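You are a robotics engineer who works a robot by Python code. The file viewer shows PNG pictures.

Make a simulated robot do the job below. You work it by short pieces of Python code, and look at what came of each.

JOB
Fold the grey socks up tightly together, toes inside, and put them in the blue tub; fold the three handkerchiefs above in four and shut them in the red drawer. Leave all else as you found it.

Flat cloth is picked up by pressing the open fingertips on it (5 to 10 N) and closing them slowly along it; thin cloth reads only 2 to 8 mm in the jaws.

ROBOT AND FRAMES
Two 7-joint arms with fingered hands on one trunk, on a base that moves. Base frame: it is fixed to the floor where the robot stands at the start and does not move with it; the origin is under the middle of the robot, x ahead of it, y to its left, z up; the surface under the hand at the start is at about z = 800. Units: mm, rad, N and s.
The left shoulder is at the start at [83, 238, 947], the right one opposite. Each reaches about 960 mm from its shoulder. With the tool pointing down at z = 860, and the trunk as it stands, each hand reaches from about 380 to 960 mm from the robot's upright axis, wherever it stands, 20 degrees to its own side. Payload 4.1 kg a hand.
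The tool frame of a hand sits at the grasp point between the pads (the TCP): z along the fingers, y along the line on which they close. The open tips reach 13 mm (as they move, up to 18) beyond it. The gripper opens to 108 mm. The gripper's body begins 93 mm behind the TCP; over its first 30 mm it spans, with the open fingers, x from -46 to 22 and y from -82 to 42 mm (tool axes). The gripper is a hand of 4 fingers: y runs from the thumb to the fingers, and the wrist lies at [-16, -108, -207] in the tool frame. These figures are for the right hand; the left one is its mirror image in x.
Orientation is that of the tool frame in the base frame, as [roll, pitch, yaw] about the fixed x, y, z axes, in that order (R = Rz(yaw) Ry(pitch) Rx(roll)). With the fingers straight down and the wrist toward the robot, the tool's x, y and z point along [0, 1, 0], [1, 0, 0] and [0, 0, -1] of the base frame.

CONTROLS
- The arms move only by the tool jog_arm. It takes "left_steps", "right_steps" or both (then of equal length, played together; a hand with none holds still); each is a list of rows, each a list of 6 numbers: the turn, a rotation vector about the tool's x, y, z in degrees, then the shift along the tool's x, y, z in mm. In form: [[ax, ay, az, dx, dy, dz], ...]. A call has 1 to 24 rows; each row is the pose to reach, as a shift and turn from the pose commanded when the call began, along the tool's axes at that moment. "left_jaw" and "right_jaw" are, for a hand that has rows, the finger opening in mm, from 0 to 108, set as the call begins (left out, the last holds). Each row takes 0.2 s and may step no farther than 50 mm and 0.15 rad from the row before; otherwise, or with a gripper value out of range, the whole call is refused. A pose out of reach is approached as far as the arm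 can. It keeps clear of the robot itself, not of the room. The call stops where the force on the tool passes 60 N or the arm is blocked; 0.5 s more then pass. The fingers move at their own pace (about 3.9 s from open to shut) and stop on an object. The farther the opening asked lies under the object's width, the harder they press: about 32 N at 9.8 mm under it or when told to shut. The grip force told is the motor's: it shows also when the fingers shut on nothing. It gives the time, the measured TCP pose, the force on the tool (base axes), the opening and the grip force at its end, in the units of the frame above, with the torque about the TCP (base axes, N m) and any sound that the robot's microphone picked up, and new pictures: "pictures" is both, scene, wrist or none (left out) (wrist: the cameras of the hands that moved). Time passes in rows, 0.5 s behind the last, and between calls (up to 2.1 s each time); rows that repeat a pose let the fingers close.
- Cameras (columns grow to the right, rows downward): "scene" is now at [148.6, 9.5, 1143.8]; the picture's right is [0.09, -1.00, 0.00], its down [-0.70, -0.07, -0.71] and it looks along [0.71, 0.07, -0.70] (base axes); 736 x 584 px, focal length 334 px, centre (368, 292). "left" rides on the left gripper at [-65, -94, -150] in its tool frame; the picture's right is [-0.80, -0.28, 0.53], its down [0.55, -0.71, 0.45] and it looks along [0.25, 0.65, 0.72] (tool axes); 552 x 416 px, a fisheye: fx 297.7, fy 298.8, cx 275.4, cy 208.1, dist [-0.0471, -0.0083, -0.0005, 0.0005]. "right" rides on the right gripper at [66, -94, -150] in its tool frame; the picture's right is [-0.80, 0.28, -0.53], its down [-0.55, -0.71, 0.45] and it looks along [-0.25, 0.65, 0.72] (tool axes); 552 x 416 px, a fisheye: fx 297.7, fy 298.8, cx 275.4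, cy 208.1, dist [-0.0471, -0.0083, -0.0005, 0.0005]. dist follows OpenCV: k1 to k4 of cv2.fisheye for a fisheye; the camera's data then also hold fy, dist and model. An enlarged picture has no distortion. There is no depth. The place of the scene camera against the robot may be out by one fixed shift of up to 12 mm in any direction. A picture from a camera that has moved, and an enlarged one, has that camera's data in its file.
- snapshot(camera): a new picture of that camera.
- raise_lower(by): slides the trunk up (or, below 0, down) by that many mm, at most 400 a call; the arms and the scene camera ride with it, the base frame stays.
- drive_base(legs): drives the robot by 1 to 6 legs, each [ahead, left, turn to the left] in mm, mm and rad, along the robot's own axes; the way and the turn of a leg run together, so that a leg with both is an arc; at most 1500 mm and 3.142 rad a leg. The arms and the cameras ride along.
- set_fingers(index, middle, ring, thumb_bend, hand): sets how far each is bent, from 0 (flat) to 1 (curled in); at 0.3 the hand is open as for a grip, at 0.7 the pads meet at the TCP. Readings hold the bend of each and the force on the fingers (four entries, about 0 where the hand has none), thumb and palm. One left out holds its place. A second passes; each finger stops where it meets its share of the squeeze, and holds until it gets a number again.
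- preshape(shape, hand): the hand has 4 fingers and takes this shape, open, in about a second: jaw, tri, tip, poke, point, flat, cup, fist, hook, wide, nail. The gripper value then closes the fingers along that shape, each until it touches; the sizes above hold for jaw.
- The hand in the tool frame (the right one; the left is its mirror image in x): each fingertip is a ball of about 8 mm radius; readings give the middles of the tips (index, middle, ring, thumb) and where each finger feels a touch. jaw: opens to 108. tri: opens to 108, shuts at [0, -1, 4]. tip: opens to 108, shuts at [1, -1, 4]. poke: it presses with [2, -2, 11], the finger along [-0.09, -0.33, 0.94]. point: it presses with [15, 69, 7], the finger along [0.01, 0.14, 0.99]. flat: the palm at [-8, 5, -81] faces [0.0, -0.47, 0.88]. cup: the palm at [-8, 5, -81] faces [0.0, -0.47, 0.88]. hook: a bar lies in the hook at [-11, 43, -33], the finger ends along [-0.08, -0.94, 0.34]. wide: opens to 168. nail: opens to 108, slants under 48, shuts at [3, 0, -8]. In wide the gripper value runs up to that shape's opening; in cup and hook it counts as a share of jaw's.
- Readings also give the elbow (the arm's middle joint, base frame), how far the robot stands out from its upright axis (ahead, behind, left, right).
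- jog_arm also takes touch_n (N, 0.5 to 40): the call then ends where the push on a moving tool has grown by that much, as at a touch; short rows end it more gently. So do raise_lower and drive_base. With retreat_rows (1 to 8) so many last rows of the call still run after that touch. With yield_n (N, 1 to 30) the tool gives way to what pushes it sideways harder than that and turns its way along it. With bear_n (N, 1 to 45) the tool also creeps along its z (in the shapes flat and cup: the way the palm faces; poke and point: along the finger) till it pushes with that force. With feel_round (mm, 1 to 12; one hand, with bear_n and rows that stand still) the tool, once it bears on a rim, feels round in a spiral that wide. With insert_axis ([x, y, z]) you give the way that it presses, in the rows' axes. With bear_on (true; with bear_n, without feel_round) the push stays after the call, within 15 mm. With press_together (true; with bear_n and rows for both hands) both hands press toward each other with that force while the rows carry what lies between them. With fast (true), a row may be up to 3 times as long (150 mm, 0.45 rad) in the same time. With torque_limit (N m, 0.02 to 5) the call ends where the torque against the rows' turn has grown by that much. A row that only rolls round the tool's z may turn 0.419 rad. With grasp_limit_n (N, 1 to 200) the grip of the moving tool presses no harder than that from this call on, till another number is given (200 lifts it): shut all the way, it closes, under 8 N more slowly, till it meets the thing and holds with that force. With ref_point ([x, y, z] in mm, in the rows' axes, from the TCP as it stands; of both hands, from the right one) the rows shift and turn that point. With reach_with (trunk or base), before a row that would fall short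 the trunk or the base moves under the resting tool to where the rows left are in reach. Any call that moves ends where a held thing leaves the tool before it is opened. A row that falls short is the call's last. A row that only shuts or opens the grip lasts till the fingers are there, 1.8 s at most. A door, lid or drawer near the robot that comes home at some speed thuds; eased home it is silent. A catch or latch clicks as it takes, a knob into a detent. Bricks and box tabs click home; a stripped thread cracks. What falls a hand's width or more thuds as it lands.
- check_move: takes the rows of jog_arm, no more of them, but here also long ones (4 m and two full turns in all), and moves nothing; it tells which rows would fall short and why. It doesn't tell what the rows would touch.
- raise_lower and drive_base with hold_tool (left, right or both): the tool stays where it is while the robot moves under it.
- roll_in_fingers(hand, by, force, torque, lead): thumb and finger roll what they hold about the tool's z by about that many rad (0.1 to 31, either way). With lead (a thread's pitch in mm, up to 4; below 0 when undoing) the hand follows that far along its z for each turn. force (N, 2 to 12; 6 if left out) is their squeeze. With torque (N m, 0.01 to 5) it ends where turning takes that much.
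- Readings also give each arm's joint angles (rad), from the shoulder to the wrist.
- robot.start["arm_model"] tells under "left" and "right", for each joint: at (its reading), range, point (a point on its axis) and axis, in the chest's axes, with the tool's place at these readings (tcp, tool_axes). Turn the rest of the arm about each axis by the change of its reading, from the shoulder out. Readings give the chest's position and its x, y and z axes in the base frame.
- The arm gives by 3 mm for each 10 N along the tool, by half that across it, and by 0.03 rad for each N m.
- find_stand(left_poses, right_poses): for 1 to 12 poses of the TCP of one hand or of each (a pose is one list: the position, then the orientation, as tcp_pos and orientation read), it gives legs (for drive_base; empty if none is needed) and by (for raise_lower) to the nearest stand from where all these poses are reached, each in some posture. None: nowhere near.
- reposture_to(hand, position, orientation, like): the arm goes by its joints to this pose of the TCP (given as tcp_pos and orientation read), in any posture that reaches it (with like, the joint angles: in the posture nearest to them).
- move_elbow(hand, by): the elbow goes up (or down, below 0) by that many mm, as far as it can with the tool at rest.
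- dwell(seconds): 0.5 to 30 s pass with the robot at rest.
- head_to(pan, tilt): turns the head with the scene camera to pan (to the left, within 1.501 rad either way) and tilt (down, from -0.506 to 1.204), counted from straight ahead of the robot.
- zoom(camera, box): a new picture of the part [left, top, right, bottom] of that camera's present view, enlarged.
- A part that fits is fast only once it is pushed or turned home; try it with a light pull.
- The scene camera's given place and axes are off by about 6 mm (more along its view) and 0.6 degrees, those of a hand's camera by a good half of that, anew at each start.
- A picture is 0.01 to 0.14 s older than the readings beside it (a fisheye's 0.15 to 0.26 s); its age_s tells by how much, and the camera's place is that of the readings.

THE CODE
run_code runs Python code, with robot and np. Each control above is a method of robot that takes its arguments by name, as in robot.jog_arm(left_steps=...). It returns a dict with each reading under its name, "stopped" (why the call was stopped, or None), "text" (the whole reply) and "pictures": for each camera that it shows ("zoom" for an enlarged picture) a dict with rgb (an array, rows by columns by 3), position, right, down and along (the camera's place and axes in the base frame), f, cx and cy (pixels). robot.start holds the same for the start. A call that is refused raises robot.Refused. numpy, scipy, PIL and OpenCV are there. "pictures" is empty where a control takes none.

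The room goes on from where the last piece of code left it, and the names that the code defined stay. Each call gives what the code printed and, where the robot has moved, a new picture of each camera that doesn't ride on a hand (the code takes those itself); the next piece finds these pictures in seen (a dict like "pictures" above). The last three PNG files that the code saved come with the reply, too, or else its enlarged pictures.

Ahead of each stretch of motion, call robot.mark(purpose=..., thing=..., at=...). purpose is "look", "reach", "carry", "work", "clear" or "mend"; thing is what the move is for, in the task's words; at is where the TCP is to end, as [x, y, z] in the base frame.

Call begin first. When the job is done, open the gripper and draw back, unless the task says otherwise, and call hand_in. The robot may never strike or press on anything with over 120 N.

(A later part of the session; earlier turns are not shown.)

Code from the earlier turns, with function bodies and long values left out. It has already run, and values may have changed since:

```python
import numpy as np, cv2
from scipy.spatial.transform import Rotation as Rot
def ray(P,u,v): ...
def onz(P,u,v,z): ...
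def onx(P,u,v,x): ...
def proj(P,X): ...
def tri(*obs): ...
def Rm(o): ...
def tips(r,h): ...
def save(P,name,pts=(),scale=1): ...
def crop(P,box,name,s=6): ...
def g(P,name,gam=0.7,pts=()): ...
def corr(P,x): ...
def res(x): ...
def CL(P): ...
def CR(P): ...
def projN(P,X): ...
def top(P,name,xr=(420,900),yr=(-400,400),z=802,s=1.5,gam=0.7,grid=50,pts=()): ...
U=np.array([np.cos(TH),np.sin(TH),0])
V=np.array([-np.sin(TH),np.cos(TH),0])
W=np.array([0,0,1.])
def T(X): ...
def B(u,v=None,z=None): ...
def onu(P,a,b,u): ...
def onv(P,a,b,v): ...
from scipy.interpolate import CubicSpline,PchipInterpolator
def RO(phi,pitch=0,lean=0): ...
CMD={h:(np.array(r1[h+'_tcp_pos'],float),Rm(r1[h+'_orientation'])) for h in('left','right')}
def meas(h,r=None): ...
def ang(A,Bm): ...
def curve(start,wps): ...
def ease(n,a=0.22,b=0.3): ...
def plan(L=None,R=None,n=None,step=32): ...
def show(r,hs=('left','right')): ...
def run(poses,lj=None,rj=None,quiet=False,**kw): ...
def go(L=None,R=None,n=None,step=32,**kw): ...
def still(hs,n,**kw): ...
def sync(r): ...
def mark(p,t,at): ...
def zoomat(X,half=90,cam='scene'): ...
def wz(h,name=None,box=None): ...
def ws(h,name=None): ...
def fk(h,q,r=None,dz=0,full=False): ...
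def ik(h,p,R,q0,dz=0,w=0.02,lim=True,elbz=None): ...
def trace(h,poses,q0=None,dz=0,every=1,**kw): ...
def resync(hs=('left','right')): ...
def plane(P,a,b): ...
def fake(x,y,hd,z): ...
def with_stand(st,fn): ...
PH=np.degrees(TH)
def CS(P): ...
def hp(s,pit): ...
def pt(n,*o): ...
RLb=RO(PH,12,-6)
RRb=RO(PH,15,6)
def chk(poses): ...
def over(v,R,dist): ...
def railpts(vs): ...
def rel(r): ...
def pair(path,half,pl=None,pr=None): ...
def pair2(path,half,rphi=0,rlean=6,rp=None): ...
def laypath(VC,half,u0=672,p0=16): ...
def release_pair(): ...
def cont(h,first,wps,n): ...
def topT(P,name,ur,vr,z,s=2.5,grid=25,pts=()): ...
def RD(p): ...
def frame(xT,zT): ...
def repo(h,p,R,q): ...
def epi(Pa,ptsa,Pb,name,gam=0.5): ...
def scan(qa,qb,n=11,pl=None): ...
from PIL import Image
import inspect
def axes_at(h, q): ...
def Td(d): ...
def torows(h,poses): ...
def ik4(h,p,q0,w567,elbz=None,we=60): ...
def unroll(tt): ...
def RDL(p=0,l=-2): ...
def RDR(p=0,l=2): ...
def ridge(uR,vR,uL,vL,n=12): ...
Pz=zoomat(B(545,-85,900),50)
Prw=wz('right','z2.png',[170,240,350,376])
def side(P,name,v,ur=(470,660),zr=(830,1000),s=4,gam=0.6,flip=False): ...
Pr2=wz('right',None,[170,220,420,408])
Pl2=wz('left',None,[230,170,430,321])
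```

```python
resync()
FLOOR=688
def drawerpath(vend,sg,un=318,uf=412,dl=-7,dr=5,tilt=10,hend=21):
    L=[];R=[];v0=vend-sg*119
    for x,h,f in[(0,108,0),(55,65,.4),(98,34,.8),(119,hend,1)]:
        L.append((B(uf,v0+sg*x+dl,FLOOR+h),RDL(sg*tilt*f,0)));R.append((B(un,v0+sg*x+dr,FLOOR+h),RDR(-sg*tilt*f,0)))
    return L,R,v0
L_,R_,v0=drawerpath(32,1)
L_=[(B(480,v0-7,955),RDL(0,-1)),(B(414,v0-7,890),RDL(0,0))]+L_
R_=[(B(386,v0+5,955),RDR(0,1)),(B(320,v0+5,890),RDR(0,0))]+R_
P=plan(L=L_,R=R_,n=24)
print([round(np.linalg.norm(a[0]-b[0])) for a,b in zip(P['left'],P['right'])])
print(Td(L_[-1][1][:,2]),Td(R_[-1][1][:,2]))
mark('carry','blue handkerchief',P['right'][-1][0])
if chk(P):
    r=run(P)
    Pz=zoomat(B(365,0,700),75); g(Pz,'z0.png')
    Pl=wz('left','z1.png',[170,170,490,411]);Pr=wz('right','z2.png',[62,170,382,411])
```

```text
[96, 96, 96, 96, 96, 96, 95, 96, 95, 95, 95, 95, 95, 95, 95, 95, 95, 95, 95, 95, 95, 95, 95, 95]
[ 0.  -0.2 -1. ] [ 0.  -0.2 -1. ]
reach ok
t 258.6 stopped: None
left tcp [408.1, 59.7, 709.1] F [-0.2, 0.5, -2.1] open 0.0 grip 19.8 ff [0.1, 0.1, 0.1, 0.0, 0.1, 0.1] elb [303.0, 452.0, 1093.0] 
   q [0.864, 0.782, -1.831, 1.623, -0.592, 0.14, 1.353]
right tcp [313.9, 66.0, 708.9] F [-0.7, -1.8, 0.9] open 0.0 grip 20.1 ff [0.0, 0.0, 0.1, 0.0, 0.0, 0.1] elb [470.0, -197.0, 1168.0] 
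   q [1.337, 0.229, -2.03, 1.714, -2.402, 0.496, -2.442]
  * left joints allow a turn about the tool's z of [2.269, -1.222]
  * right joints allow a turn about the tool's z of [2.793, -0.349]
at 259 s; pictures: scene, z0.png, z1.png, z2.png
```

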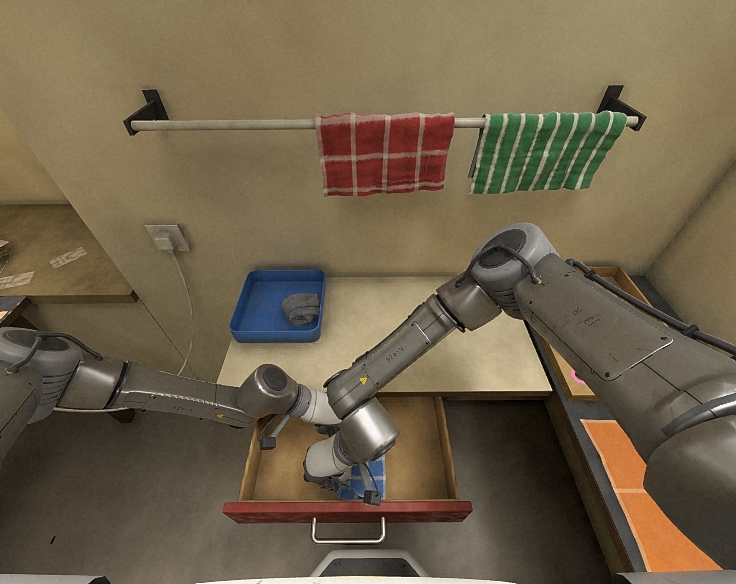

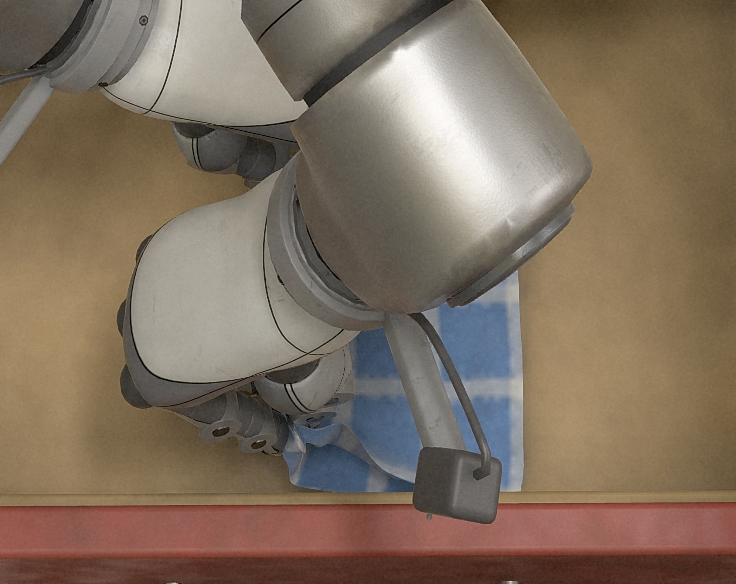

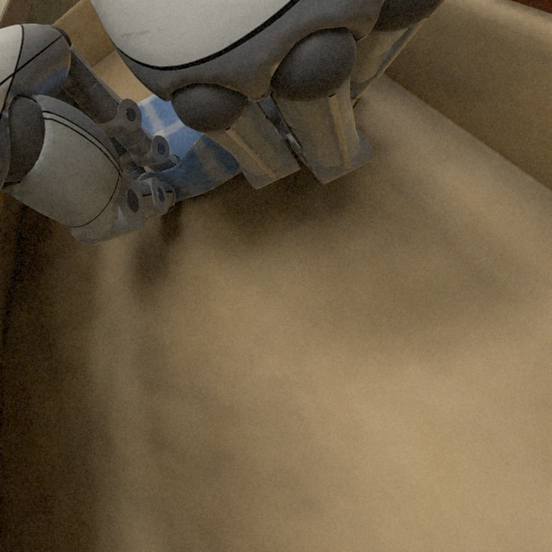

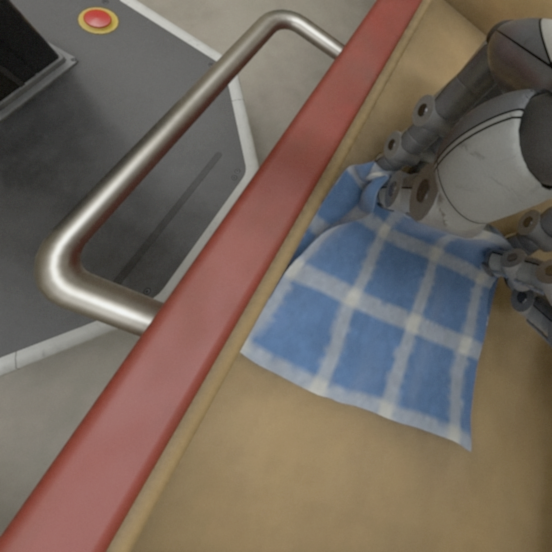

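```python
resync()
def release_drawer(sg,up=0):
    out={}
    for h in('left','right'):
        p,R=CMD[h]
        out[h]=[(p+sg*V*x+W*(z+up*min(1,x/20)),R) for x,z in[(2,0),(7,0),(13,0),(20,1),(27,2),(34,3),(40,6),(44,12)]]
    return out
rp=release_drawer(1)
vl=T(rp['left'][-1][0])[1];vr=T(rp['right'][-1][0])[1]
PL=cont('left',rp['left'],[(B(411,vl+6,770),RDL(6,0)),(B(418,vl+14,850),RDL(4,0)),(B(490,110,960),RO(PH-60,14,-3))],15)
PR=cont('right',rp['right'],[(B(320,vr+4,770),RDR(-6,0)),(B(328,vr-25,850),RDR(0,0)),(B(440,-140,960),RO(PH+55,6,3))],15)
P={'left':PL,'right':PR}
mark('clear','blue handkerchief',PR[-1][0])
if chk(P):
    r=run(P,lj=36,rj=36)
    Pz=zoomat(B(365,0,700),75); g(Pz,'z0.png')
    Pl=ws('left','z1.png');Pr=ws('right','z2.png')
```

```text
reach ok
t 264.4 stopped: None
left tcp [477.7, 155.8, 959.1] F [-2.5, 0.9, -1.8] open 36.0 grip 0.0 ff [0.0, 0.1, 0.0, 0.1, 0.1, 0.0] elb [256.0, 546.0, 1302.0] 
   q [1.3, 1.299, -1.936, 2.128, -0.478, -0.075, 1.822]
right tcp [450.4, -99.0, 959.7] F [-0.1, -1.1, 1.9] open 38.4 grip 0.1 ff [0.0, 0.0, 0.1, 0.0, 0.0, 0.0] elb [396.0, -500.0, 1344.0] 
   q [1.506, 1.19, -1.798, 2.251, -2.325, 0.428, -2.251]
  * left joints allow a turn about the tool's z of [6.283, -2.269]
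  * right joints allow a turn about the tool's z of [6.109, -1.745]
at 264 s; pictures: scene, z0.png, z1.png, z2.png
```

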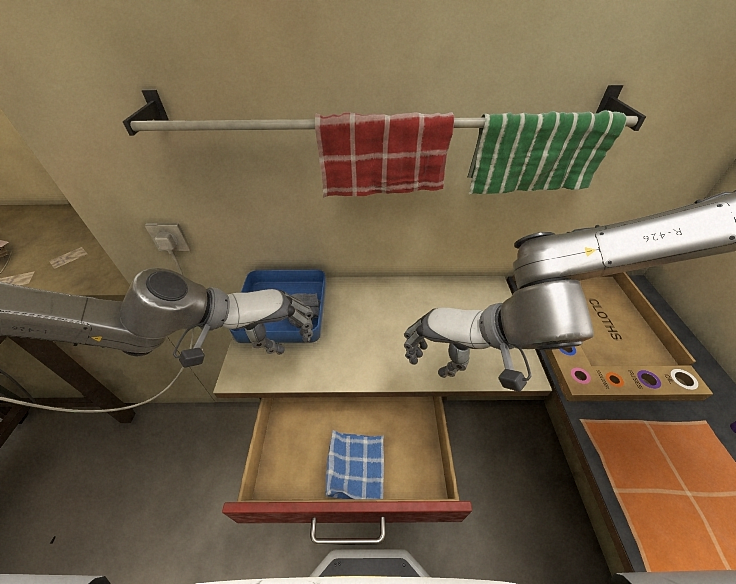

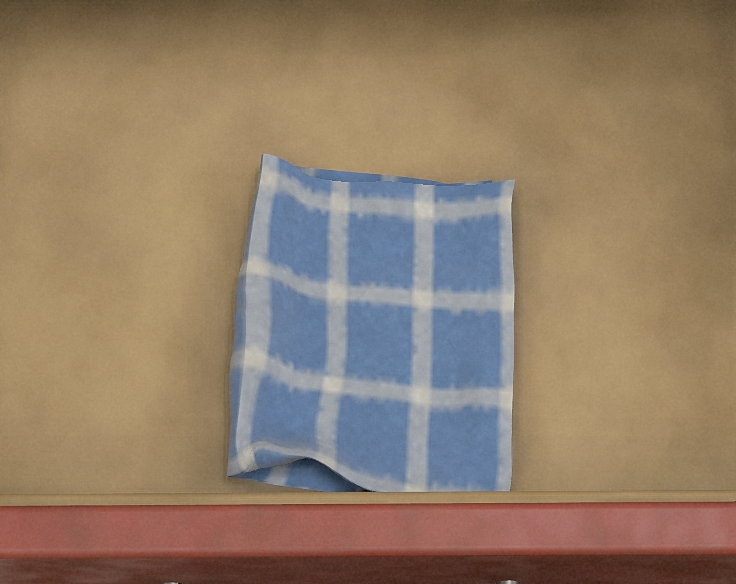

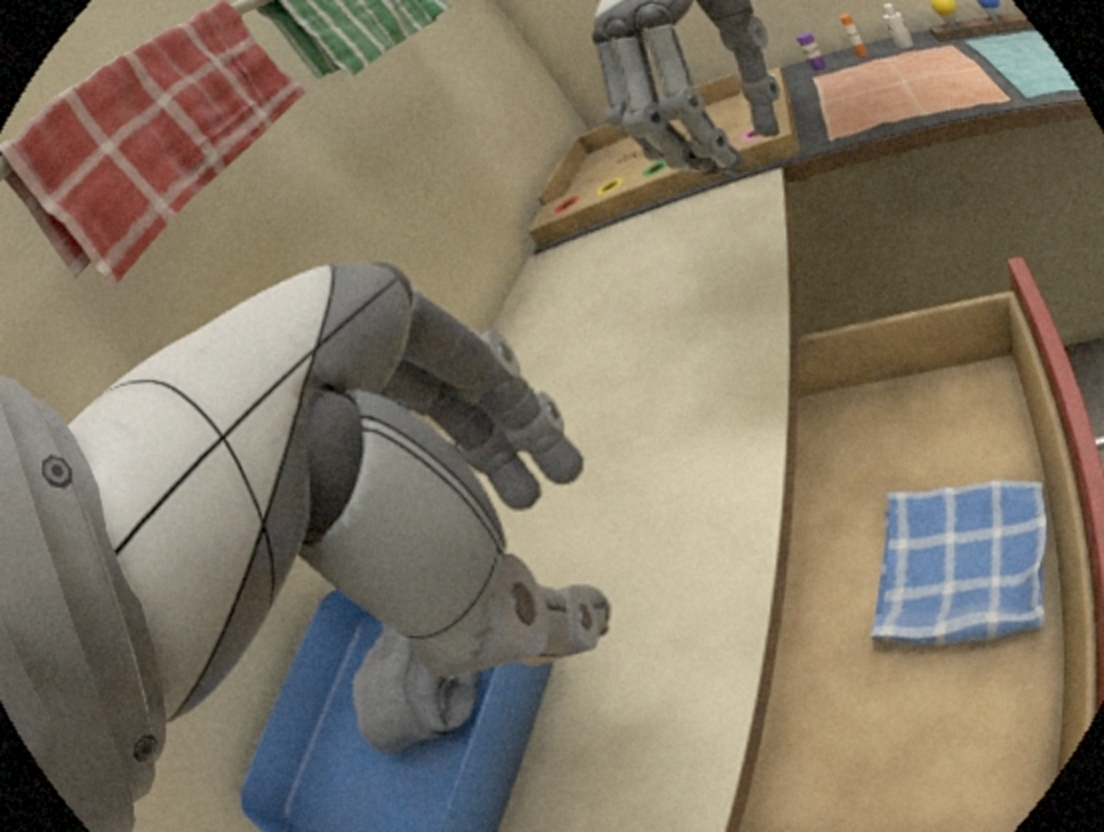

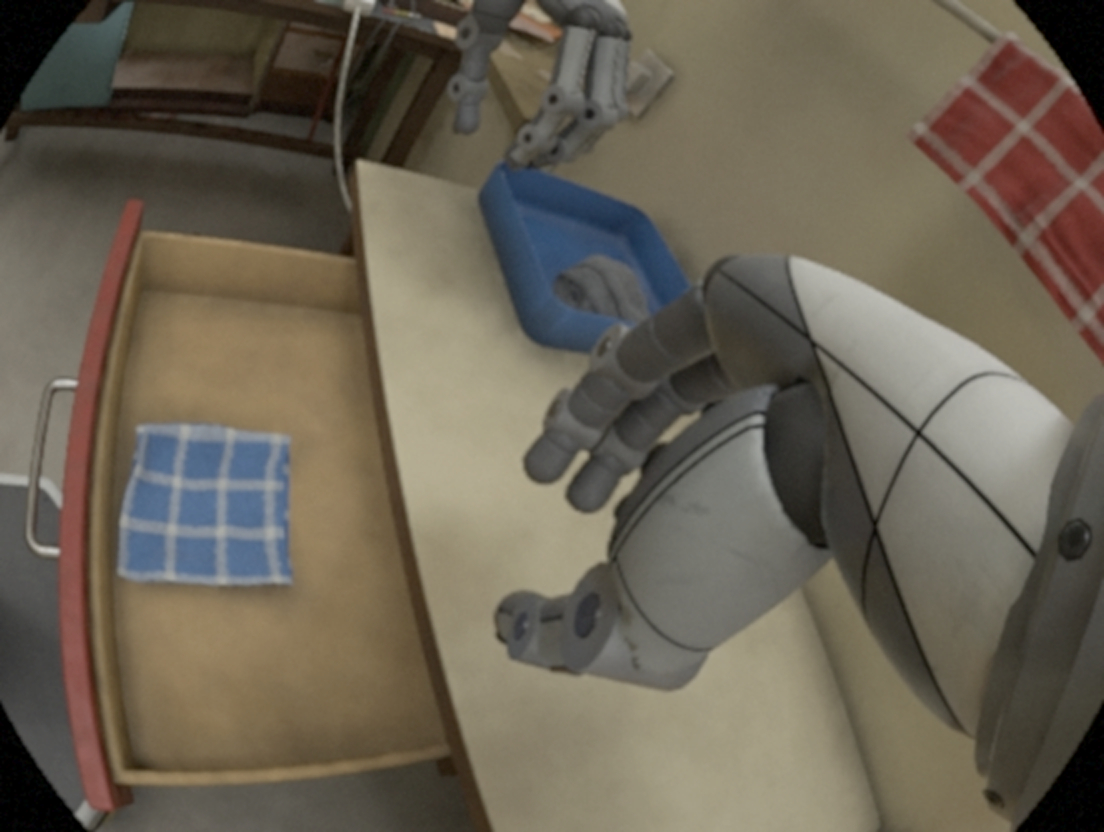

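```python
for nm,(x,y) in dict(FL=(263,154),NL=(228,476),NR=(511,490),FR=(514,181)).items(): print(nm,T(onz(Pz,x,y,694)))
Pl=wz('left','z1.png',[410,220,550,326]);Pr=wz('right','z2.png',[30,195,170,301])
Pred=zoomat(B(725,-63,1200),85);g(Pred,'z0.png')
```

```text
FL [429.1  52.4 694. ]
NL [295.9  57.7 694. ]
NR [290.2 -60.1 694. ]
FR [415.8 -65.9 694. ]
at 264 s; pictures: z1.png, z2.png, z0.png
```

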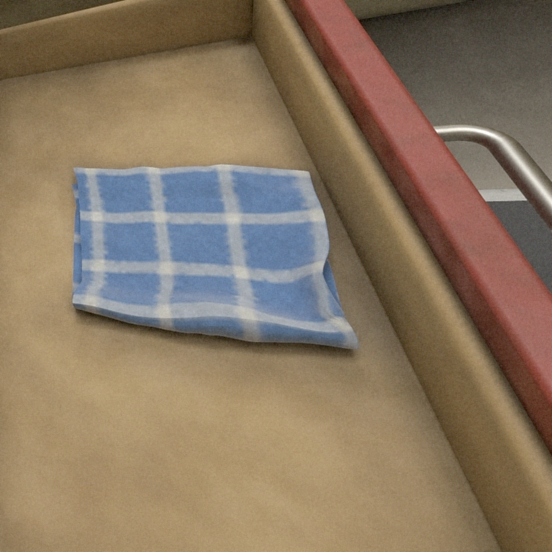

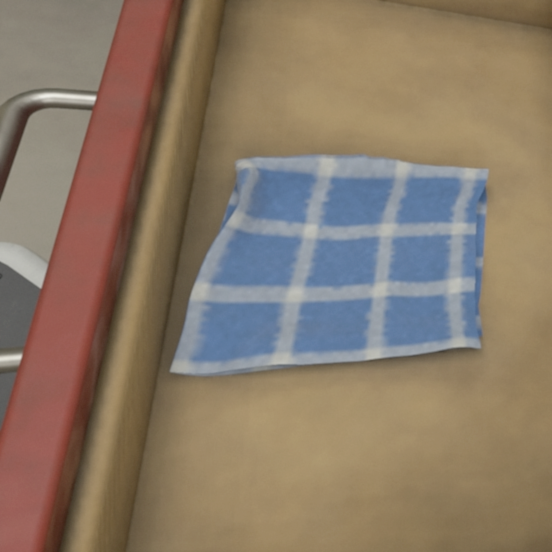

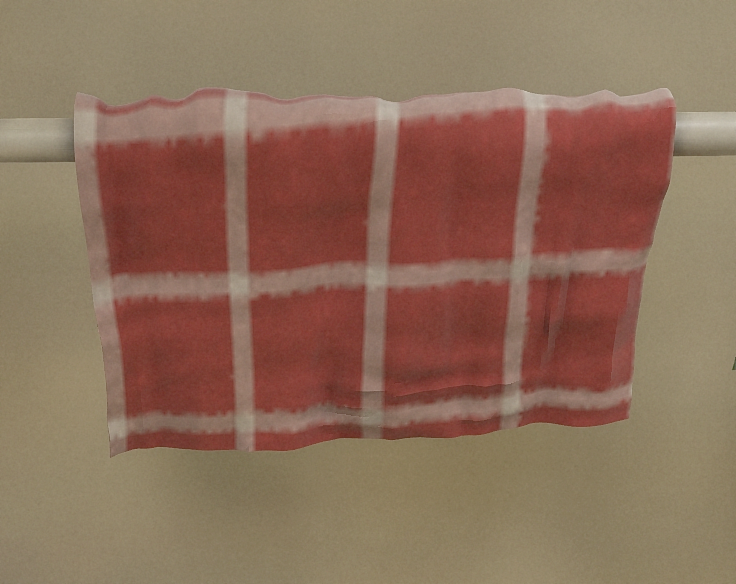

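```python
import linecache
fn=inspect.getsourcefile(over) or over.__code__.co_filename
print(fn, laypath.__code__.co_filename)
ks=[k for k in linecache.cache if 'piece' in k or k.startswith('<')]
print(ks[:100])
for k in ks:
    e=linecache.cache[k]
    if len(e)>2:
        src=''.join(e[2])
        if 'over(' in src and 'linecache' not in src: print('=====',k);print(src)
```

```text
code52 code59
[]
at 264 s; pictures: none, as the robot has not moved
```

```python
resync()
print('blue pitches',[np.degrees(np.arcsin(R[:,2]@U)).round() for R in(RLb,RRb)])
for nm,(x,y) in dict(L=(75,135),R=(676,130)).items(): print(nm,T(onu(Pred,x,y,724)) if 1 else 0)
RLr=RO(PH,50,-6);RRr=RO(PH,10,6)
vL,vR=32,-158
P=plan(L=[(B(570,70,1160),RO(PH-25,35,-5)),(over(vL,RLr,90)-U*10,RLr),(over(vL,RLr,34),RLr)],R=[(B(560,-170,1200),RO(PH+20,8,5)),(B(655,vR,1335),RRr),(over(vR,RRr,58)-U*8,RRr),(over(vR,RRr,34),RRr)],n=24)
trace('left',P['left'],every=4);trace('right',P['right'],every=4)
chk(P)
for h in P: print([round(np.linalg.norm(a[0]-b[0])) for a,b in zip(P[h],P[h][1:])])
print([T(p).round().tolist() for p,R in P['right'][12:]])
```

```text
blue pitches [np.float64(12.0), np.float64(15.0)]
L [ 724.    55.3 1265.5]
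R [ 724.  -181.4 1265.5]
[479 155 964]  1.30  1.30 -1.93  2.13 -0.47 -0.08  1.83 err 0 0 elb [ 258  546 1302] wr [ 409  297 1136]
[ 505  143 1032]  1.35  1.35 -1.89  2.25 -0.41 -0.32  1.92 err 0 0 elb [ 247  550 1322] wr [ 391  282 1181]
[ 541  128 1117]  1.48  1.33 -1.87  2.38 -0.26 -0.67  1.99 err 0 0 elb [ 258  540 1350] wr [ 379  247 1237]
[ 580  115 1207]  1.64  1.24 -1.81  2.43 -0.07 -1.05  2.03 err 0 0 elb [ 290  509 1384] wr [ 379  195 1296]
[ 624  104 1302]  1.82  1.09 -1.74  2.36  0.14 -1.41  2.05 err 0 0 elb [ 330  454 1429] wr [ 398  130 1357]
[ 680  100 1303]  1.80  1.01 -1.75  2.18  0.13 -1.36  2.06 err 0 0 elb [ 351  433 1421] wr [ 451  117 1351]
[ 702  100 1282]  1.76  0.97 -1.76  2.11  0.08 -1.32  2.07 err 0 0 elb [ 362  427 1406] wr [ 474  117 1330]
[ 453 -100  966]  1.53  1.19 -1.82  2.24 -2.29  0.42 -2.26 err 0 0 elb [ 397 -498 1351] wr [ 411 -226 1159]
[ 487 -112 1041]  1.70  1.29 -1.82  2.24 -2.07  0.48 -2.24 err 0 0 elb [ 369 -511 1401] wr [ 422 -229 1233]
[ 535 -118 1135]  1.88  1.34 -1.78  2.15 -1.82  0.63 -2.22 err 0 0 elb [ 344 -513 1444] wr [ 444 -220 1324]
[ 588 -117 1228]  2.03  1.31 -1.73  1.98 -1.66  0.82 -2.16 err 0 0 elb [ 338 -495 1479] wr [ 473 -198 1415]
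[ 646  -99 1327]  2.17  1.17 -1.71  1.71 -1.58  1.04 -2.07 err 0 0 elb [ 351 -444 1520] wr [ 509 -153 1509]
[ 727  -98 1318]  2.07  1.06 -1.71  1.44 -1.55  0.97 -2.22 err 0 0 elb [ 388 -412 1501] wr [ 589 -149 1500]
[ 740  -94 1294]  2.03  1.03 -1.72  1.43 -1.58  0.94 -2.20 err 0 0 elb [ 398 -406 1491] wr [ 602 -145 1476]
reach ok
[12, 17, 21, 23, 23, 23, 23, 23, 23, 23, 25, 28, 29, 28, 26, 22, 18, 14, 16, 17, 15, 11, 5]
[14, 20, 24, 26, 27, 26, 26, 26, 26, 26, 26, 29, 32, 32, 29, 24, 20, 23, 26, 18, 13, 11, 5]
[[575.0, -170.0, 1228.0], [588.0, -167.0, 1257.0], [602.0, -164.0, 1285.0], [618.0, -160.0, 1309.0], [634.0, -158.0, 1327.0], [652.0, -158.0, 1335.0], [675.0, -160.0, 1333.0], [699.0, -162.0, 1326.0], [715.0, -164.0, 1318.0], [723.0, -164.0, 1308.0], [727.0, -162.0, 1298.0], [729.0, -162.0, 1294.0]]
at 264 s; pictures: scene
```

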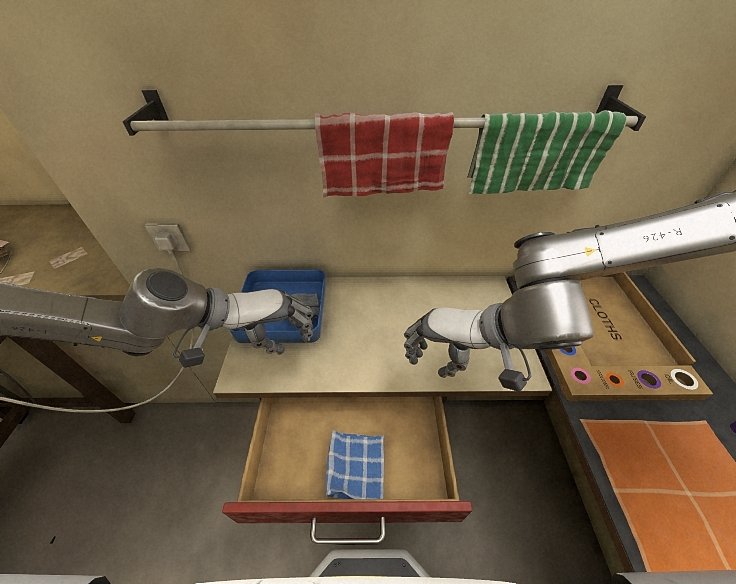

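```python
mark('reach','red handkerchief',P['left'][-1][0])
r=run(P,lj=38,rj=38);resync()
ZL=wz('left');g(ZL,'a.png',pts=railpts([55,45,35,25,-170,-180]));ZR=wz('right');g(ZR,'b.png',pts=railpts([-150,-160,-170,-180,-190,55]))
g(zoomat(B(730,-60,1260),100),'c.png')
```

```text
t 270.2 stopped: None
left tcp [702.2, 102.1, 1282.5] F [1.1, -2.4, -3.4] open 37.4 grip 0.1 ff [0.1, 0.1, 0.1, 0.0, 0.0, 0.1] elb [357.0, 428.0, 1416.0] 
   q [1.792, 0.984, -1.796, 2.126, 0.084, -1.323, 2.1]
right tcp [739.5, -95.5, 1294.0] F [-1.2, -1.2, 3.7] open 39.4 grip 0.0 ff [0.0, 0.0, 0.0, 0.0, 0.0, 0.0] elb [392.0, -408.0, 1497.0] 
   q [2.056, 1.042, -1.74, 1.452, -1.583, 0.93, -2.182]
  * left joints allow a turn about the tool's z of [6.283, -1.222]
  * right joints allow a turn about the tool's z of [2.094, -0.524]
at 270 s; pictures: scene, a.png, b.png, c.png
```

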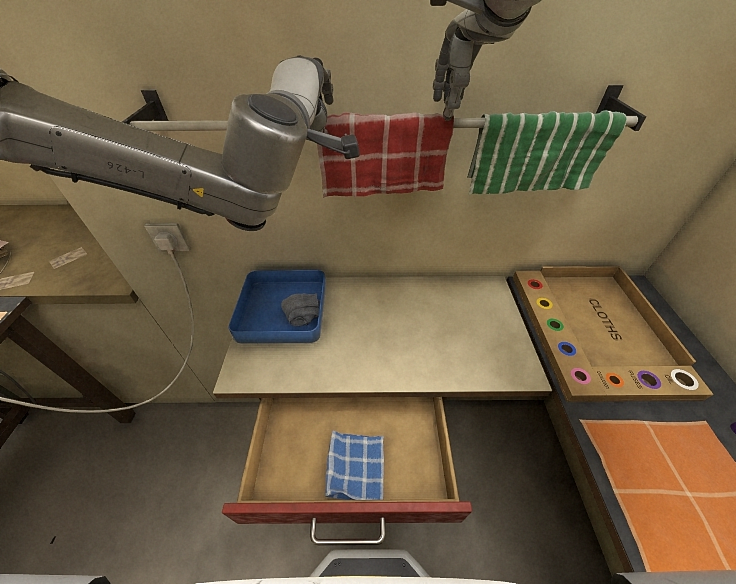

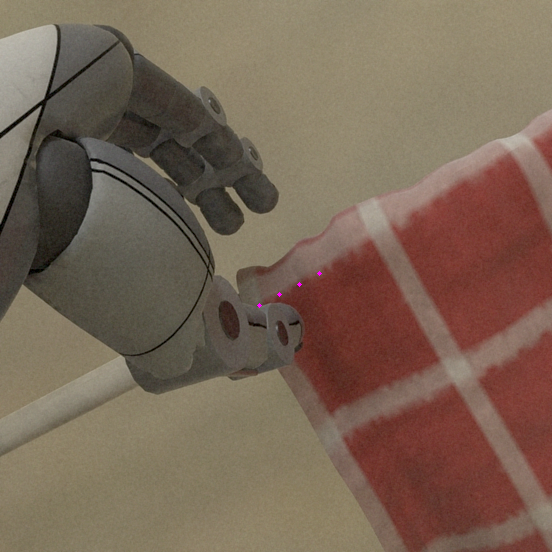

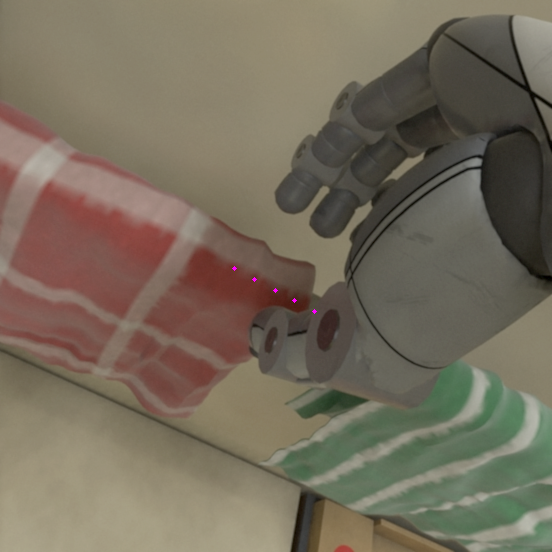

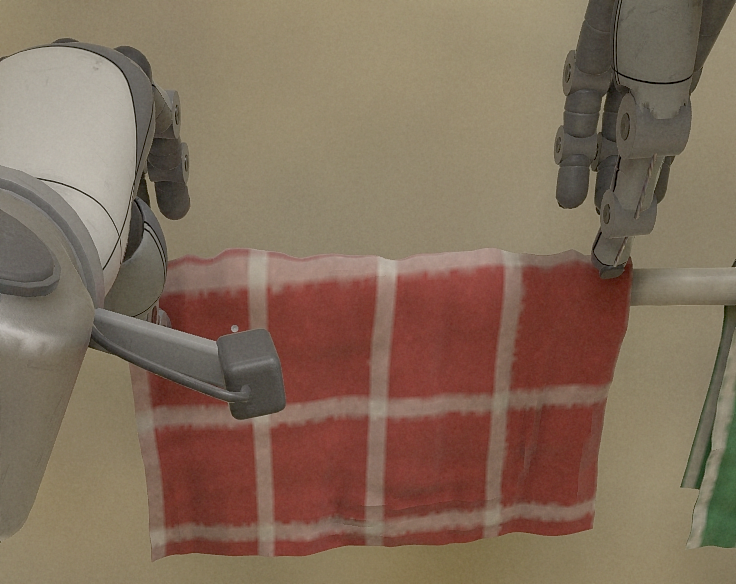

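```python
def railpinch(vL,RL,vR,RR,name):
    mark('reach',name,over(vL,RL,3))
    r=go(L=[(over(vL,RL,3),RL)],R=[(over(vR,RR,3),RR)],n=5);resync()
    if r['stopped']: return r
    r=still(['left','right'],6,lj=0,rj=0,grasp_limit_n=8);rel(r)
    if r['stopped']: return r
    mark('work',name+': pinch the fold up off the rail',over(vL,RL,24))
    ds=[3+21*(i+1)/16 for i in range(16)]+[24]*2
    r=run({'left':[(over(vL,RL,x),RL) for x in ds],'right':[(over(vR,RR,x),RR) for x in ds]},lj=0,rj=0,grasp_limit_n=8);rel(r)
    return r
r=railpinch(vL,RLr,vR,RRr,'red handkerchief')
wz('left','a.png');wz('right','b.png');g(zoomat(B(730,-60,1240),100),'c.png')
```

```text
t 271.7 stopped: None
left tcp [726.4, 98.5, 1262.5] F [0.5, -0.6, -5.1] open 37.4 grip 0.0 ff [0.1, 0.1, 0.0, 0.0, 0.1, 0.0] elb [370.0, 418.0, 1402.0] 
   q [1.758, 0.937, -1.808, 2.039, 0.047, -1.286, 2.119]
right tcp [743.9, -91.8, 1263.6] F [0.0, -3.1, 2.0] open 39.4 grip 0.0 ff [0.0, 0.1, 0.0, 0.0, 0.0, 0.0] elb [400.0, -405.0, 1487.0] 
   q [2.021, 1.025, -1.752, 1.473, -1.635, 0.894, -2.126]
  * left joints allow a turn about the tool's z of [6.283, -1.396]
  * right joints allow a turn about the tool's z of [2.094, -0.524]
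t 275.4 stopped: None
left tcp [726.3, 98.7, 1265.6] F [-0.1, 0.8, 0.9] open 7.5 grip 7.9 ff [0.5, 0.1, 2.4, 0.1, 0.1, 0.1] elb [369.0, 418.0, 1403.0] 
   q [1.761, 0.941, -1.806, 2.039, 0.047, -1.285, 2.117]
right tcp [745.0, -92.0, 1264.4] F [2.8, -3.2, 4.9] open 7.8 grip 8.2 ff [1.7, 0.3, 1.1, 0.0, 1.2, 0.1] elb [401.0, -405.0, 1487.0] 
   q [2.019, 1.025, -1.752, 1.47, -1.634, 0.892, -2.131]
  * left_mean force [-0.37, 0.64, -1.09]
  * left_touch [[-9.0, 4.4, 5.1], None, [28.5, 5.4, 1.1], None]
  * right_mean force [2.22, -2.34, 3.46]
  * right_touch [[9.4, 9.4, 5.9], None, [-28.1, 9.5, 1.6], [-0.1, -6.9, 4.2]]
  * left joints allow a turn about the tool's z of [6.283, -1.396]
  * right joints allow a turn about the tool's z of [2.094, -0.524]
left [[9.5, 23.1, 11.2], [11.2, 40.5, 10.1], [7.7, 60.1, 11.7], [-11.7, 32.1, -12.9]]
right [[14.5, -150.0, 1.4], [16.0, -167.7, 0.2], [14.2, -186.9, 2.6], [-14.5, -159.0, -2.3]]
t 279.5 stopped: None
left tcp [710.2, 99.5, 1276.0] F [0.2, -1.0, -5.4] open 0.0 grip 7.8 ff [0.1, 0.0, 0.0, 0.0, 0.1, 0.1] elb [362.0, 424.0, 1409.0] 
   q [1.773, 0.965, -1.789, 2.096, 0.072, -1.316, 2.098]
right tcp [742.5, -93.1, 1284.3] F [-1.3, -0.9, 0.5] open 1.4 grip 8.0 ff [0.1, 0.1, 0.0, 0.0, 0.1, 0.0] elb [396.0, -406.0, 1492.0] 
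   q [2.037, 1.031, -1.735, 1.452, -1.602, 0.923, -2.168]
  * left_mean force [0.69, -0.99, -5.59]
  * right_mean force [-1.28, -1.2, 0.5]
  * left joints allow a turn about the tool's z of [6.283, -1.222]
  * right joints allow a turn about the tool's z of [2.094, -0.524]
left [[-10.6, 25.5, 17.7], [-11.3, 43.8, 16.2], [-14.4, 62.5, 14.9], [-21.9, 33.2, 7.9]]
right [[5.1, -150.9, 21.5], [6.1, -169.6, 21.1], [9.5, -188.8, 24.7], [-9.0, -158.3, 20.3]]
at 280 s; pictures: scene, a.png, b.png, c.png
```

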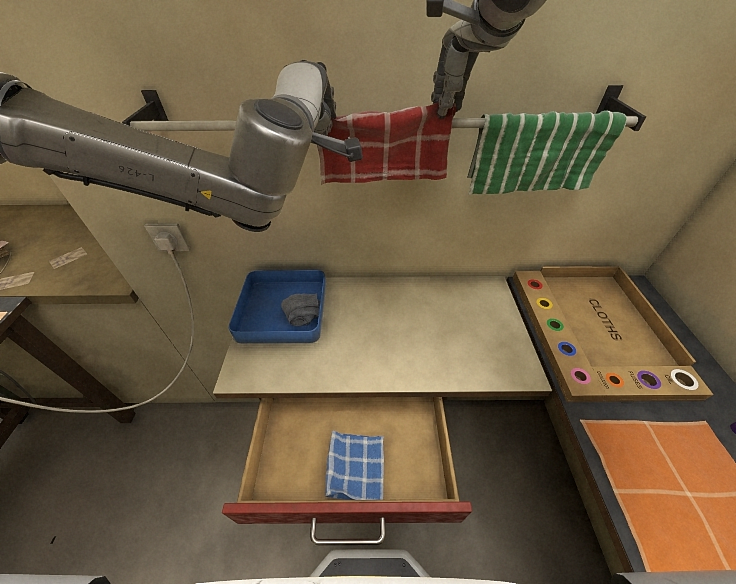

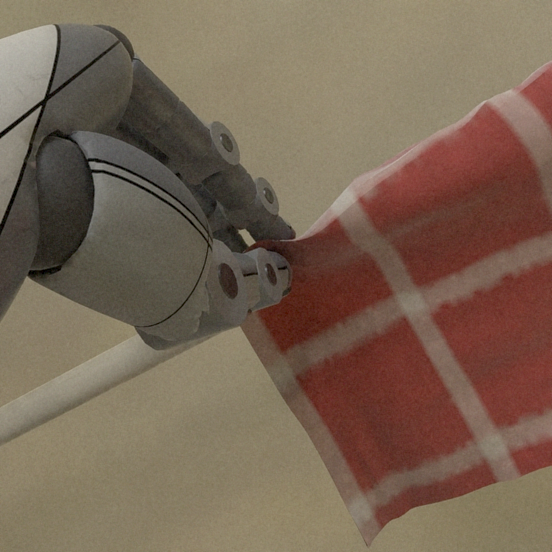

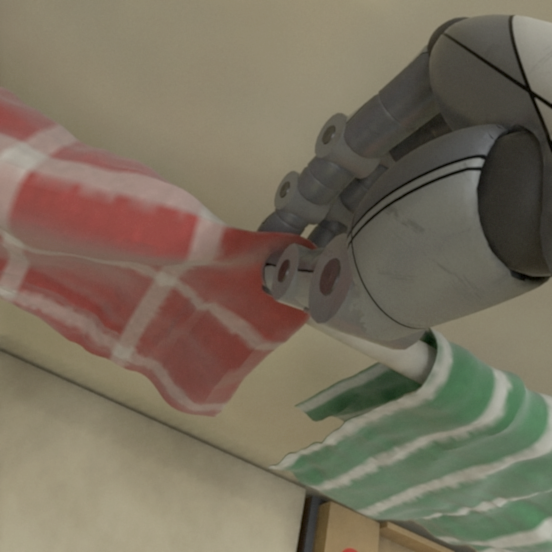

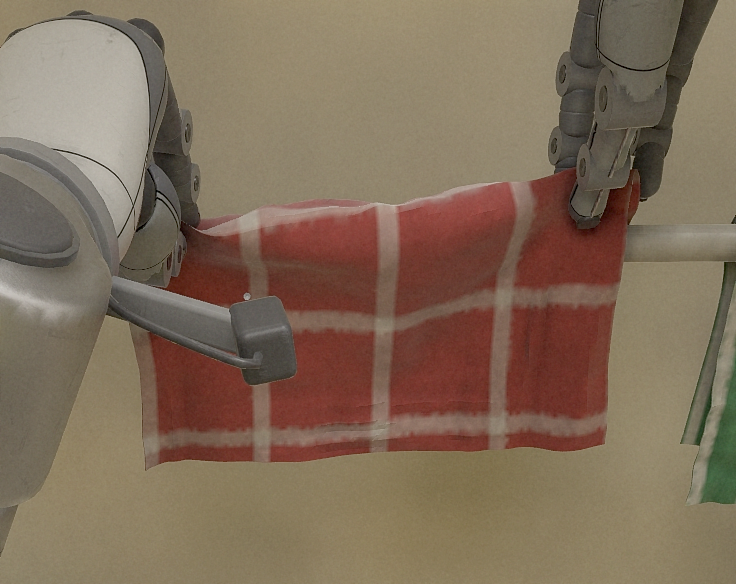

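```python
resync()
a=T(CMD['left'][0]);b=T(CMD['right'][0]);half=(a[1]-b[1])/2;vc=(a[1]+b[1])/2;print(a,b,half,vc)
half=96.5;VC=-90
L=[(B(704,vc+half,1322),RO(PH,36,-6)),(B(663,vc+half,1360),RO(PH,24,-6)),(B(615,vc+half,1343),RO(PH,18,-6)),(B(618,vc-8+half,1205),RO(PH,16,-6)),(B(645,VC+half,1070),RO(PH,16,-6))]
R=[(B(712,vc-half,1325),RO(PH,13,6)),(B(665,vc-half,1362),RO(PH,16,6)),(B(615,vc-half,1343),RO(PH,16,6)),(B(618,vc-8-half,1205),RO(PH,16,6)),(B(645,VC-half,1070),RO(PH,16,6))]
def planN(L,R,n):
    # both hands share one parameter, so that they stay abreast
    pts={'left':[CMD['left']]+L,'right':[CMD['right']]+R}
    d=np.max([[max(np.linalg.norm(b[0]-a[0]),300*ang(a[1],b[1]),1e-3) for a,b in zip(P,P[1:])] for P in pts.values()],axis=0)
    s=np.r_[0,np.cumsum(d)];out={}
    for h,P in pts.items():
        f=PchipInterpolator(s,np.array([p for p,_ in P]));R0=P[0][1]
        fr=PchipInterpolator(s,np.array([Rot.from_matrix(R0.T@R).as_rotvec() for _,R in P]))
        out[h]=[(f(t*s[-1]),R0@Rot.from_rotvec(fr(t*s[-1])).as_matrix()) for t in ease(n)]
    return out
P=planN(L,R,24)
print([round(np.linalg.norm(a[0]-b[0])) for a,b in zip(P['left'],P['right'])])
mark('carry','red handkerchief',P['left'][-1][0])
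if chk(P):
    r=run(P,lj=0,rj=0,grasp_limit_n=20);resync()
    Pz=zoomat(B(645,-90,1010),90); g(Pz,'z0.png')
    Pl=wz('left','z1.png',[200,120,520,361]);Pr=wz('right','z2.png',[32,120,352,361])
```

```text
[ 716.2   34.5 1275.8] [ 730.4 -160.5 1284. ] 97.50868311842368 -63.0
[196, 195, 195, 194, 193, 193, 193, 193, 193, 193, 193, 193, 193, 193, 193, 193, 193, 193, 193, 193, 193, 193, 193, 193]
reach ok
t 285.7 stopped: None
left tcp [641.9, 63.5, 1070.3] F [-0.4, 0.8, -0.5] open 0.0 grip 20.3 ff [0.0, 0.0, 0.0, 0.1, 0.0, 0.0] elb [395.0, 393.0, 1366.0] 
   q [1.679, 0.829, -1.866, 2.152, 0.469, -1.215, 2.135]
right tcp [660.0, -126.0, 1070.6] F [-0.2, -2.2, 1.4] open 0.0 grip 20.4 ff [0.1, 0.0, 0.0, 0.0, 0.0, 0.0] elb [412.0, -442.0, 1425.0] 
   q [1.815, 1.082, -1.841, 2.016, -2.419, 0.92, -1.344]
  * left joints allow a turn about the tool's z of [6.283, -1.396]
  * right joints allow a turn about the tool's z of [5.236, -2.269]
at 286 s; pictures: scene, z0.png, z1.png, z2.png
```

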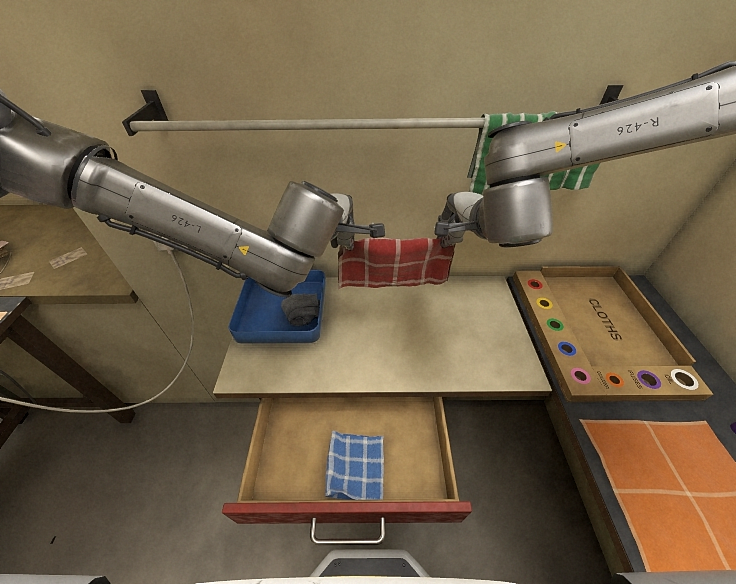

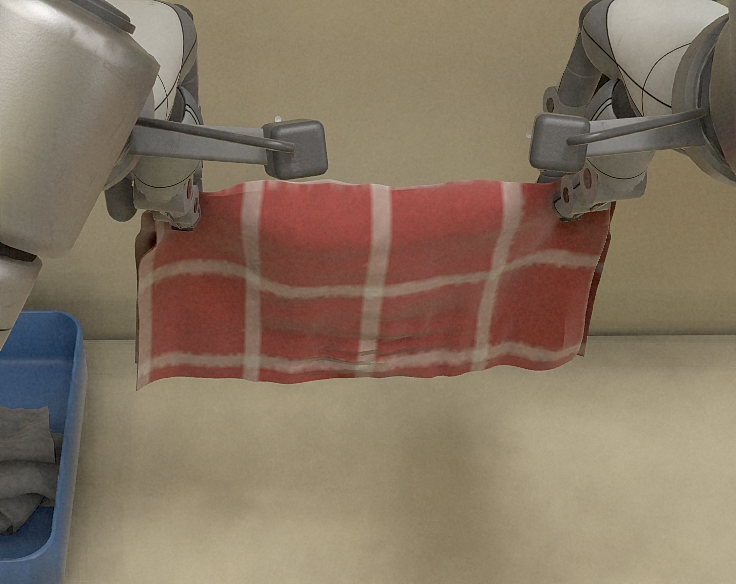

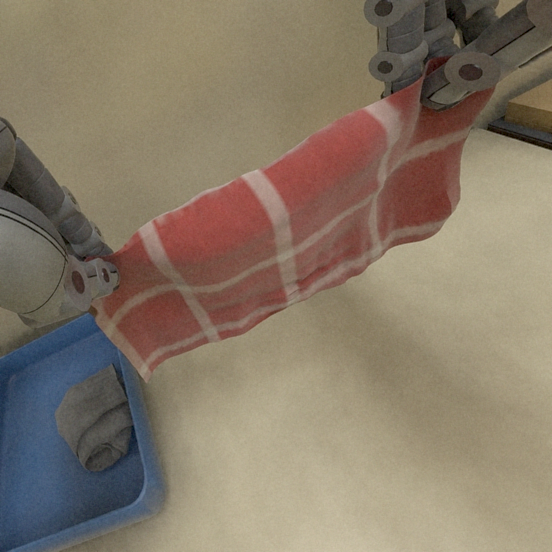

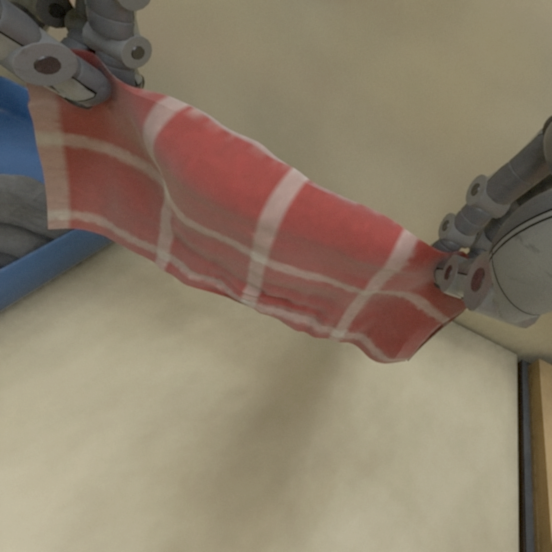

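```python
L_,R_=laypath(VC,half)
L_=[(B(680,VC+half,975),RO(PH,16,-6))]+L_;R_=[(B(680,VC-half,975),RO(PH,16,6))]+R_
P=planN(L_,R_,20)
mark('work','red handkerchief: lay it folded in half',L_[-1][0])
if chk(P):
    r=run(P);resync()
    Pz=zoomat(B(570,-90,810),90); g(Pz,'z0.png')
    Pl=wz('left','z1.png',[200,120,520,361]);Pr=wz('right','z2.png',[32,120,352,361])
```

```text
reach ok
t 290.2 stopped: None
left tcp [525.1, 52.9, 821.0] F [0.3, 0.6, -1.2] open 0.0 grip 20.5 ff [0.1, 0.1, 0.0, 0.0, 0.1, 0.1] elb [394.0, 370.0, 1159.0] 
   q [1.196, 0.593, -2.065, 2.03, -0.037, -1.417, 2.365]
right tcp [544.2, -136.3, 820.8] F [0.8, -1.7, 4.3] open 0.0 grip 20.0 ff [0.1, 0.1, 0.0, 0.1, 0.1, 0.0] elb [450.0, -425.0, 1256.0] 
   q [1.346, 0.883, -1.874, 2.018, -2.752, 1.009, -1.127]
  * left joints allow a turn about the tool's z of [6.283, -1.222]
  * right joints allow a turn about the tool's z of [6.109, -2.269]
at 290 s; pictures: scene, z0.png, z1.png, z2.png
```

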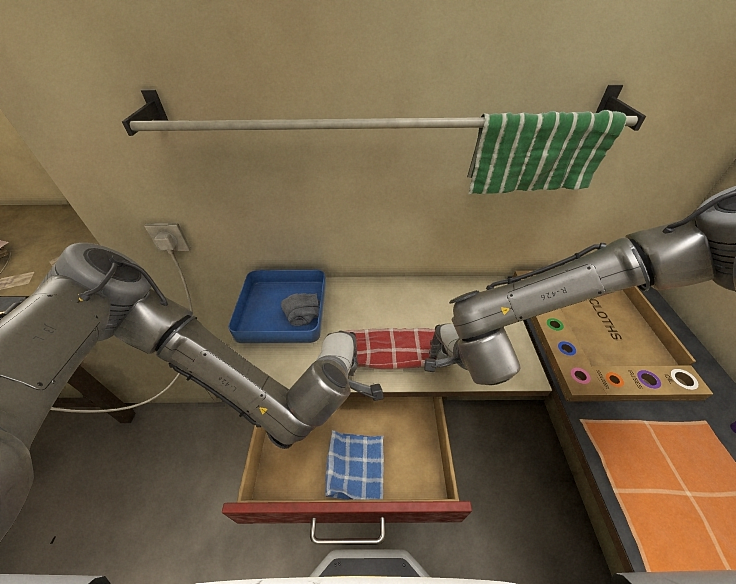

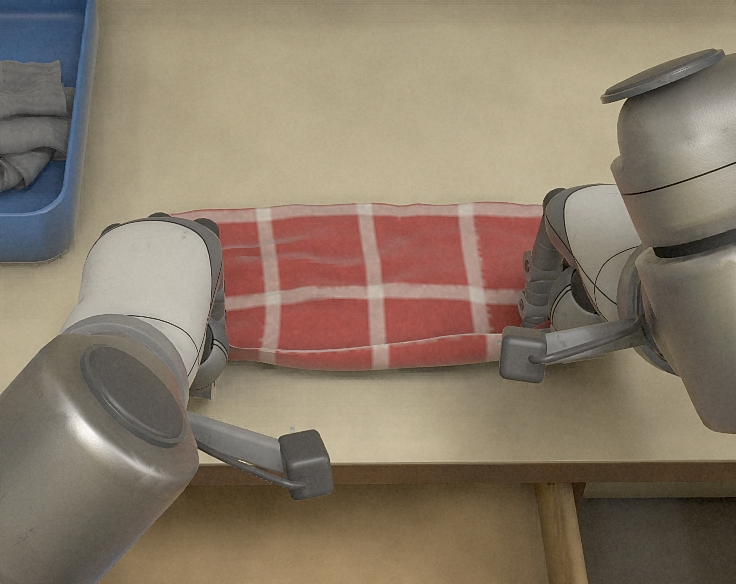

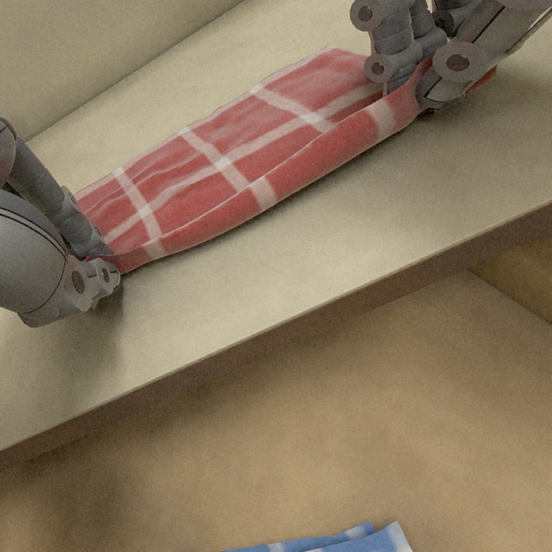

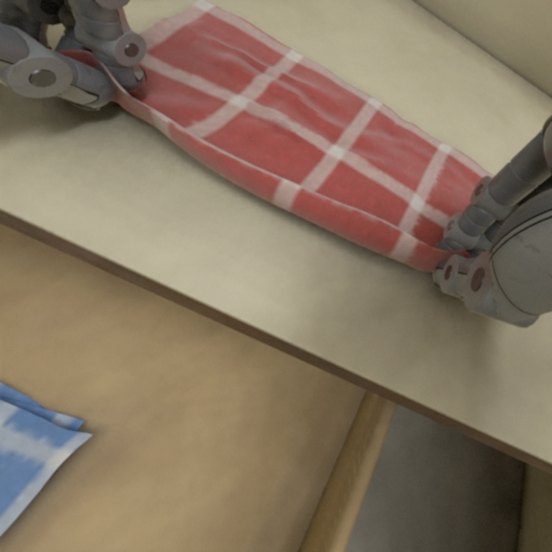

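```python
def release_table():
    rp={}
    for h in('left','right'):
        p,R=CMD[h];rp[h]=[(p-U*x+W*z,R) for x,z in[(2,0),(7,0),(14,0),(21,0),(28,1),(34,2),(39,5),(42,11)]]
    PL=cont('left',rp['left'],[(B(492,15,870),RO(PH-15,10,-6)),(B(555,20,912),RO(PH-55,4,-4)),(B(615,5,910),RDL())],16)
    PR=cont('right',rp['right'],[(B(488,-190,870),RO(PH+15,2,6)),(B(503,-195,912),RO(PH+55,0,4)),(B(520,-195,910),RDR())],16)
    return {'left':PL,'right':PR}
P=release_table()
print(max(ang(a[1],b[1]) for a,b in zip(P['left'],P['left'][1:])))
mark('clear','red handkerchief',P['right'][-1][0])
if chk(P):
    r=run(P,lj=44,rj=44);resync()
    Pz=zoomat(B(570,-90,810),90); g(Pz,'z0.png')
    Pl=wz('left','z1.png',[220,150,460,331])
    Pr=wz('right','z2.png',[140,180,380,361])
```

```text
0.1202944990655281
reach ok
t 295.7 stopped: None
left tcp [611.9, 62.7, 910.3] F [-3.2, 1.4, -2.3] open 44.5 grip 0.1 ff [0.0, 0.0, 0.1, 0.0, 0.0, 0.1] elb [418.0, 363.0, 1310.0] 
   q [1.583, 0.689, -2.149, 1.414, -0.175, 0.51, 1.548]
right tcp [535.5, -147.0, 910.3] F [-1.9, -1.4, 1.5] open 44.9 grip 0.0 ff [0.0, 0.0, 0.0, 0.1, 0.0, 0.0] elb [457.0, -333.0, 1428.0] 
   q [1.911, 0.749, -2.494, 1.752, -2.719, -0.447, -2.068]
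  * left joints allow a turn about the tool's z of [6.283, -3.84]
  * right joints allow a turn about the tool's z of [6.283, -0.524]
at 296 s; pictures: scene, z0.png, z1.png, z2.png
```

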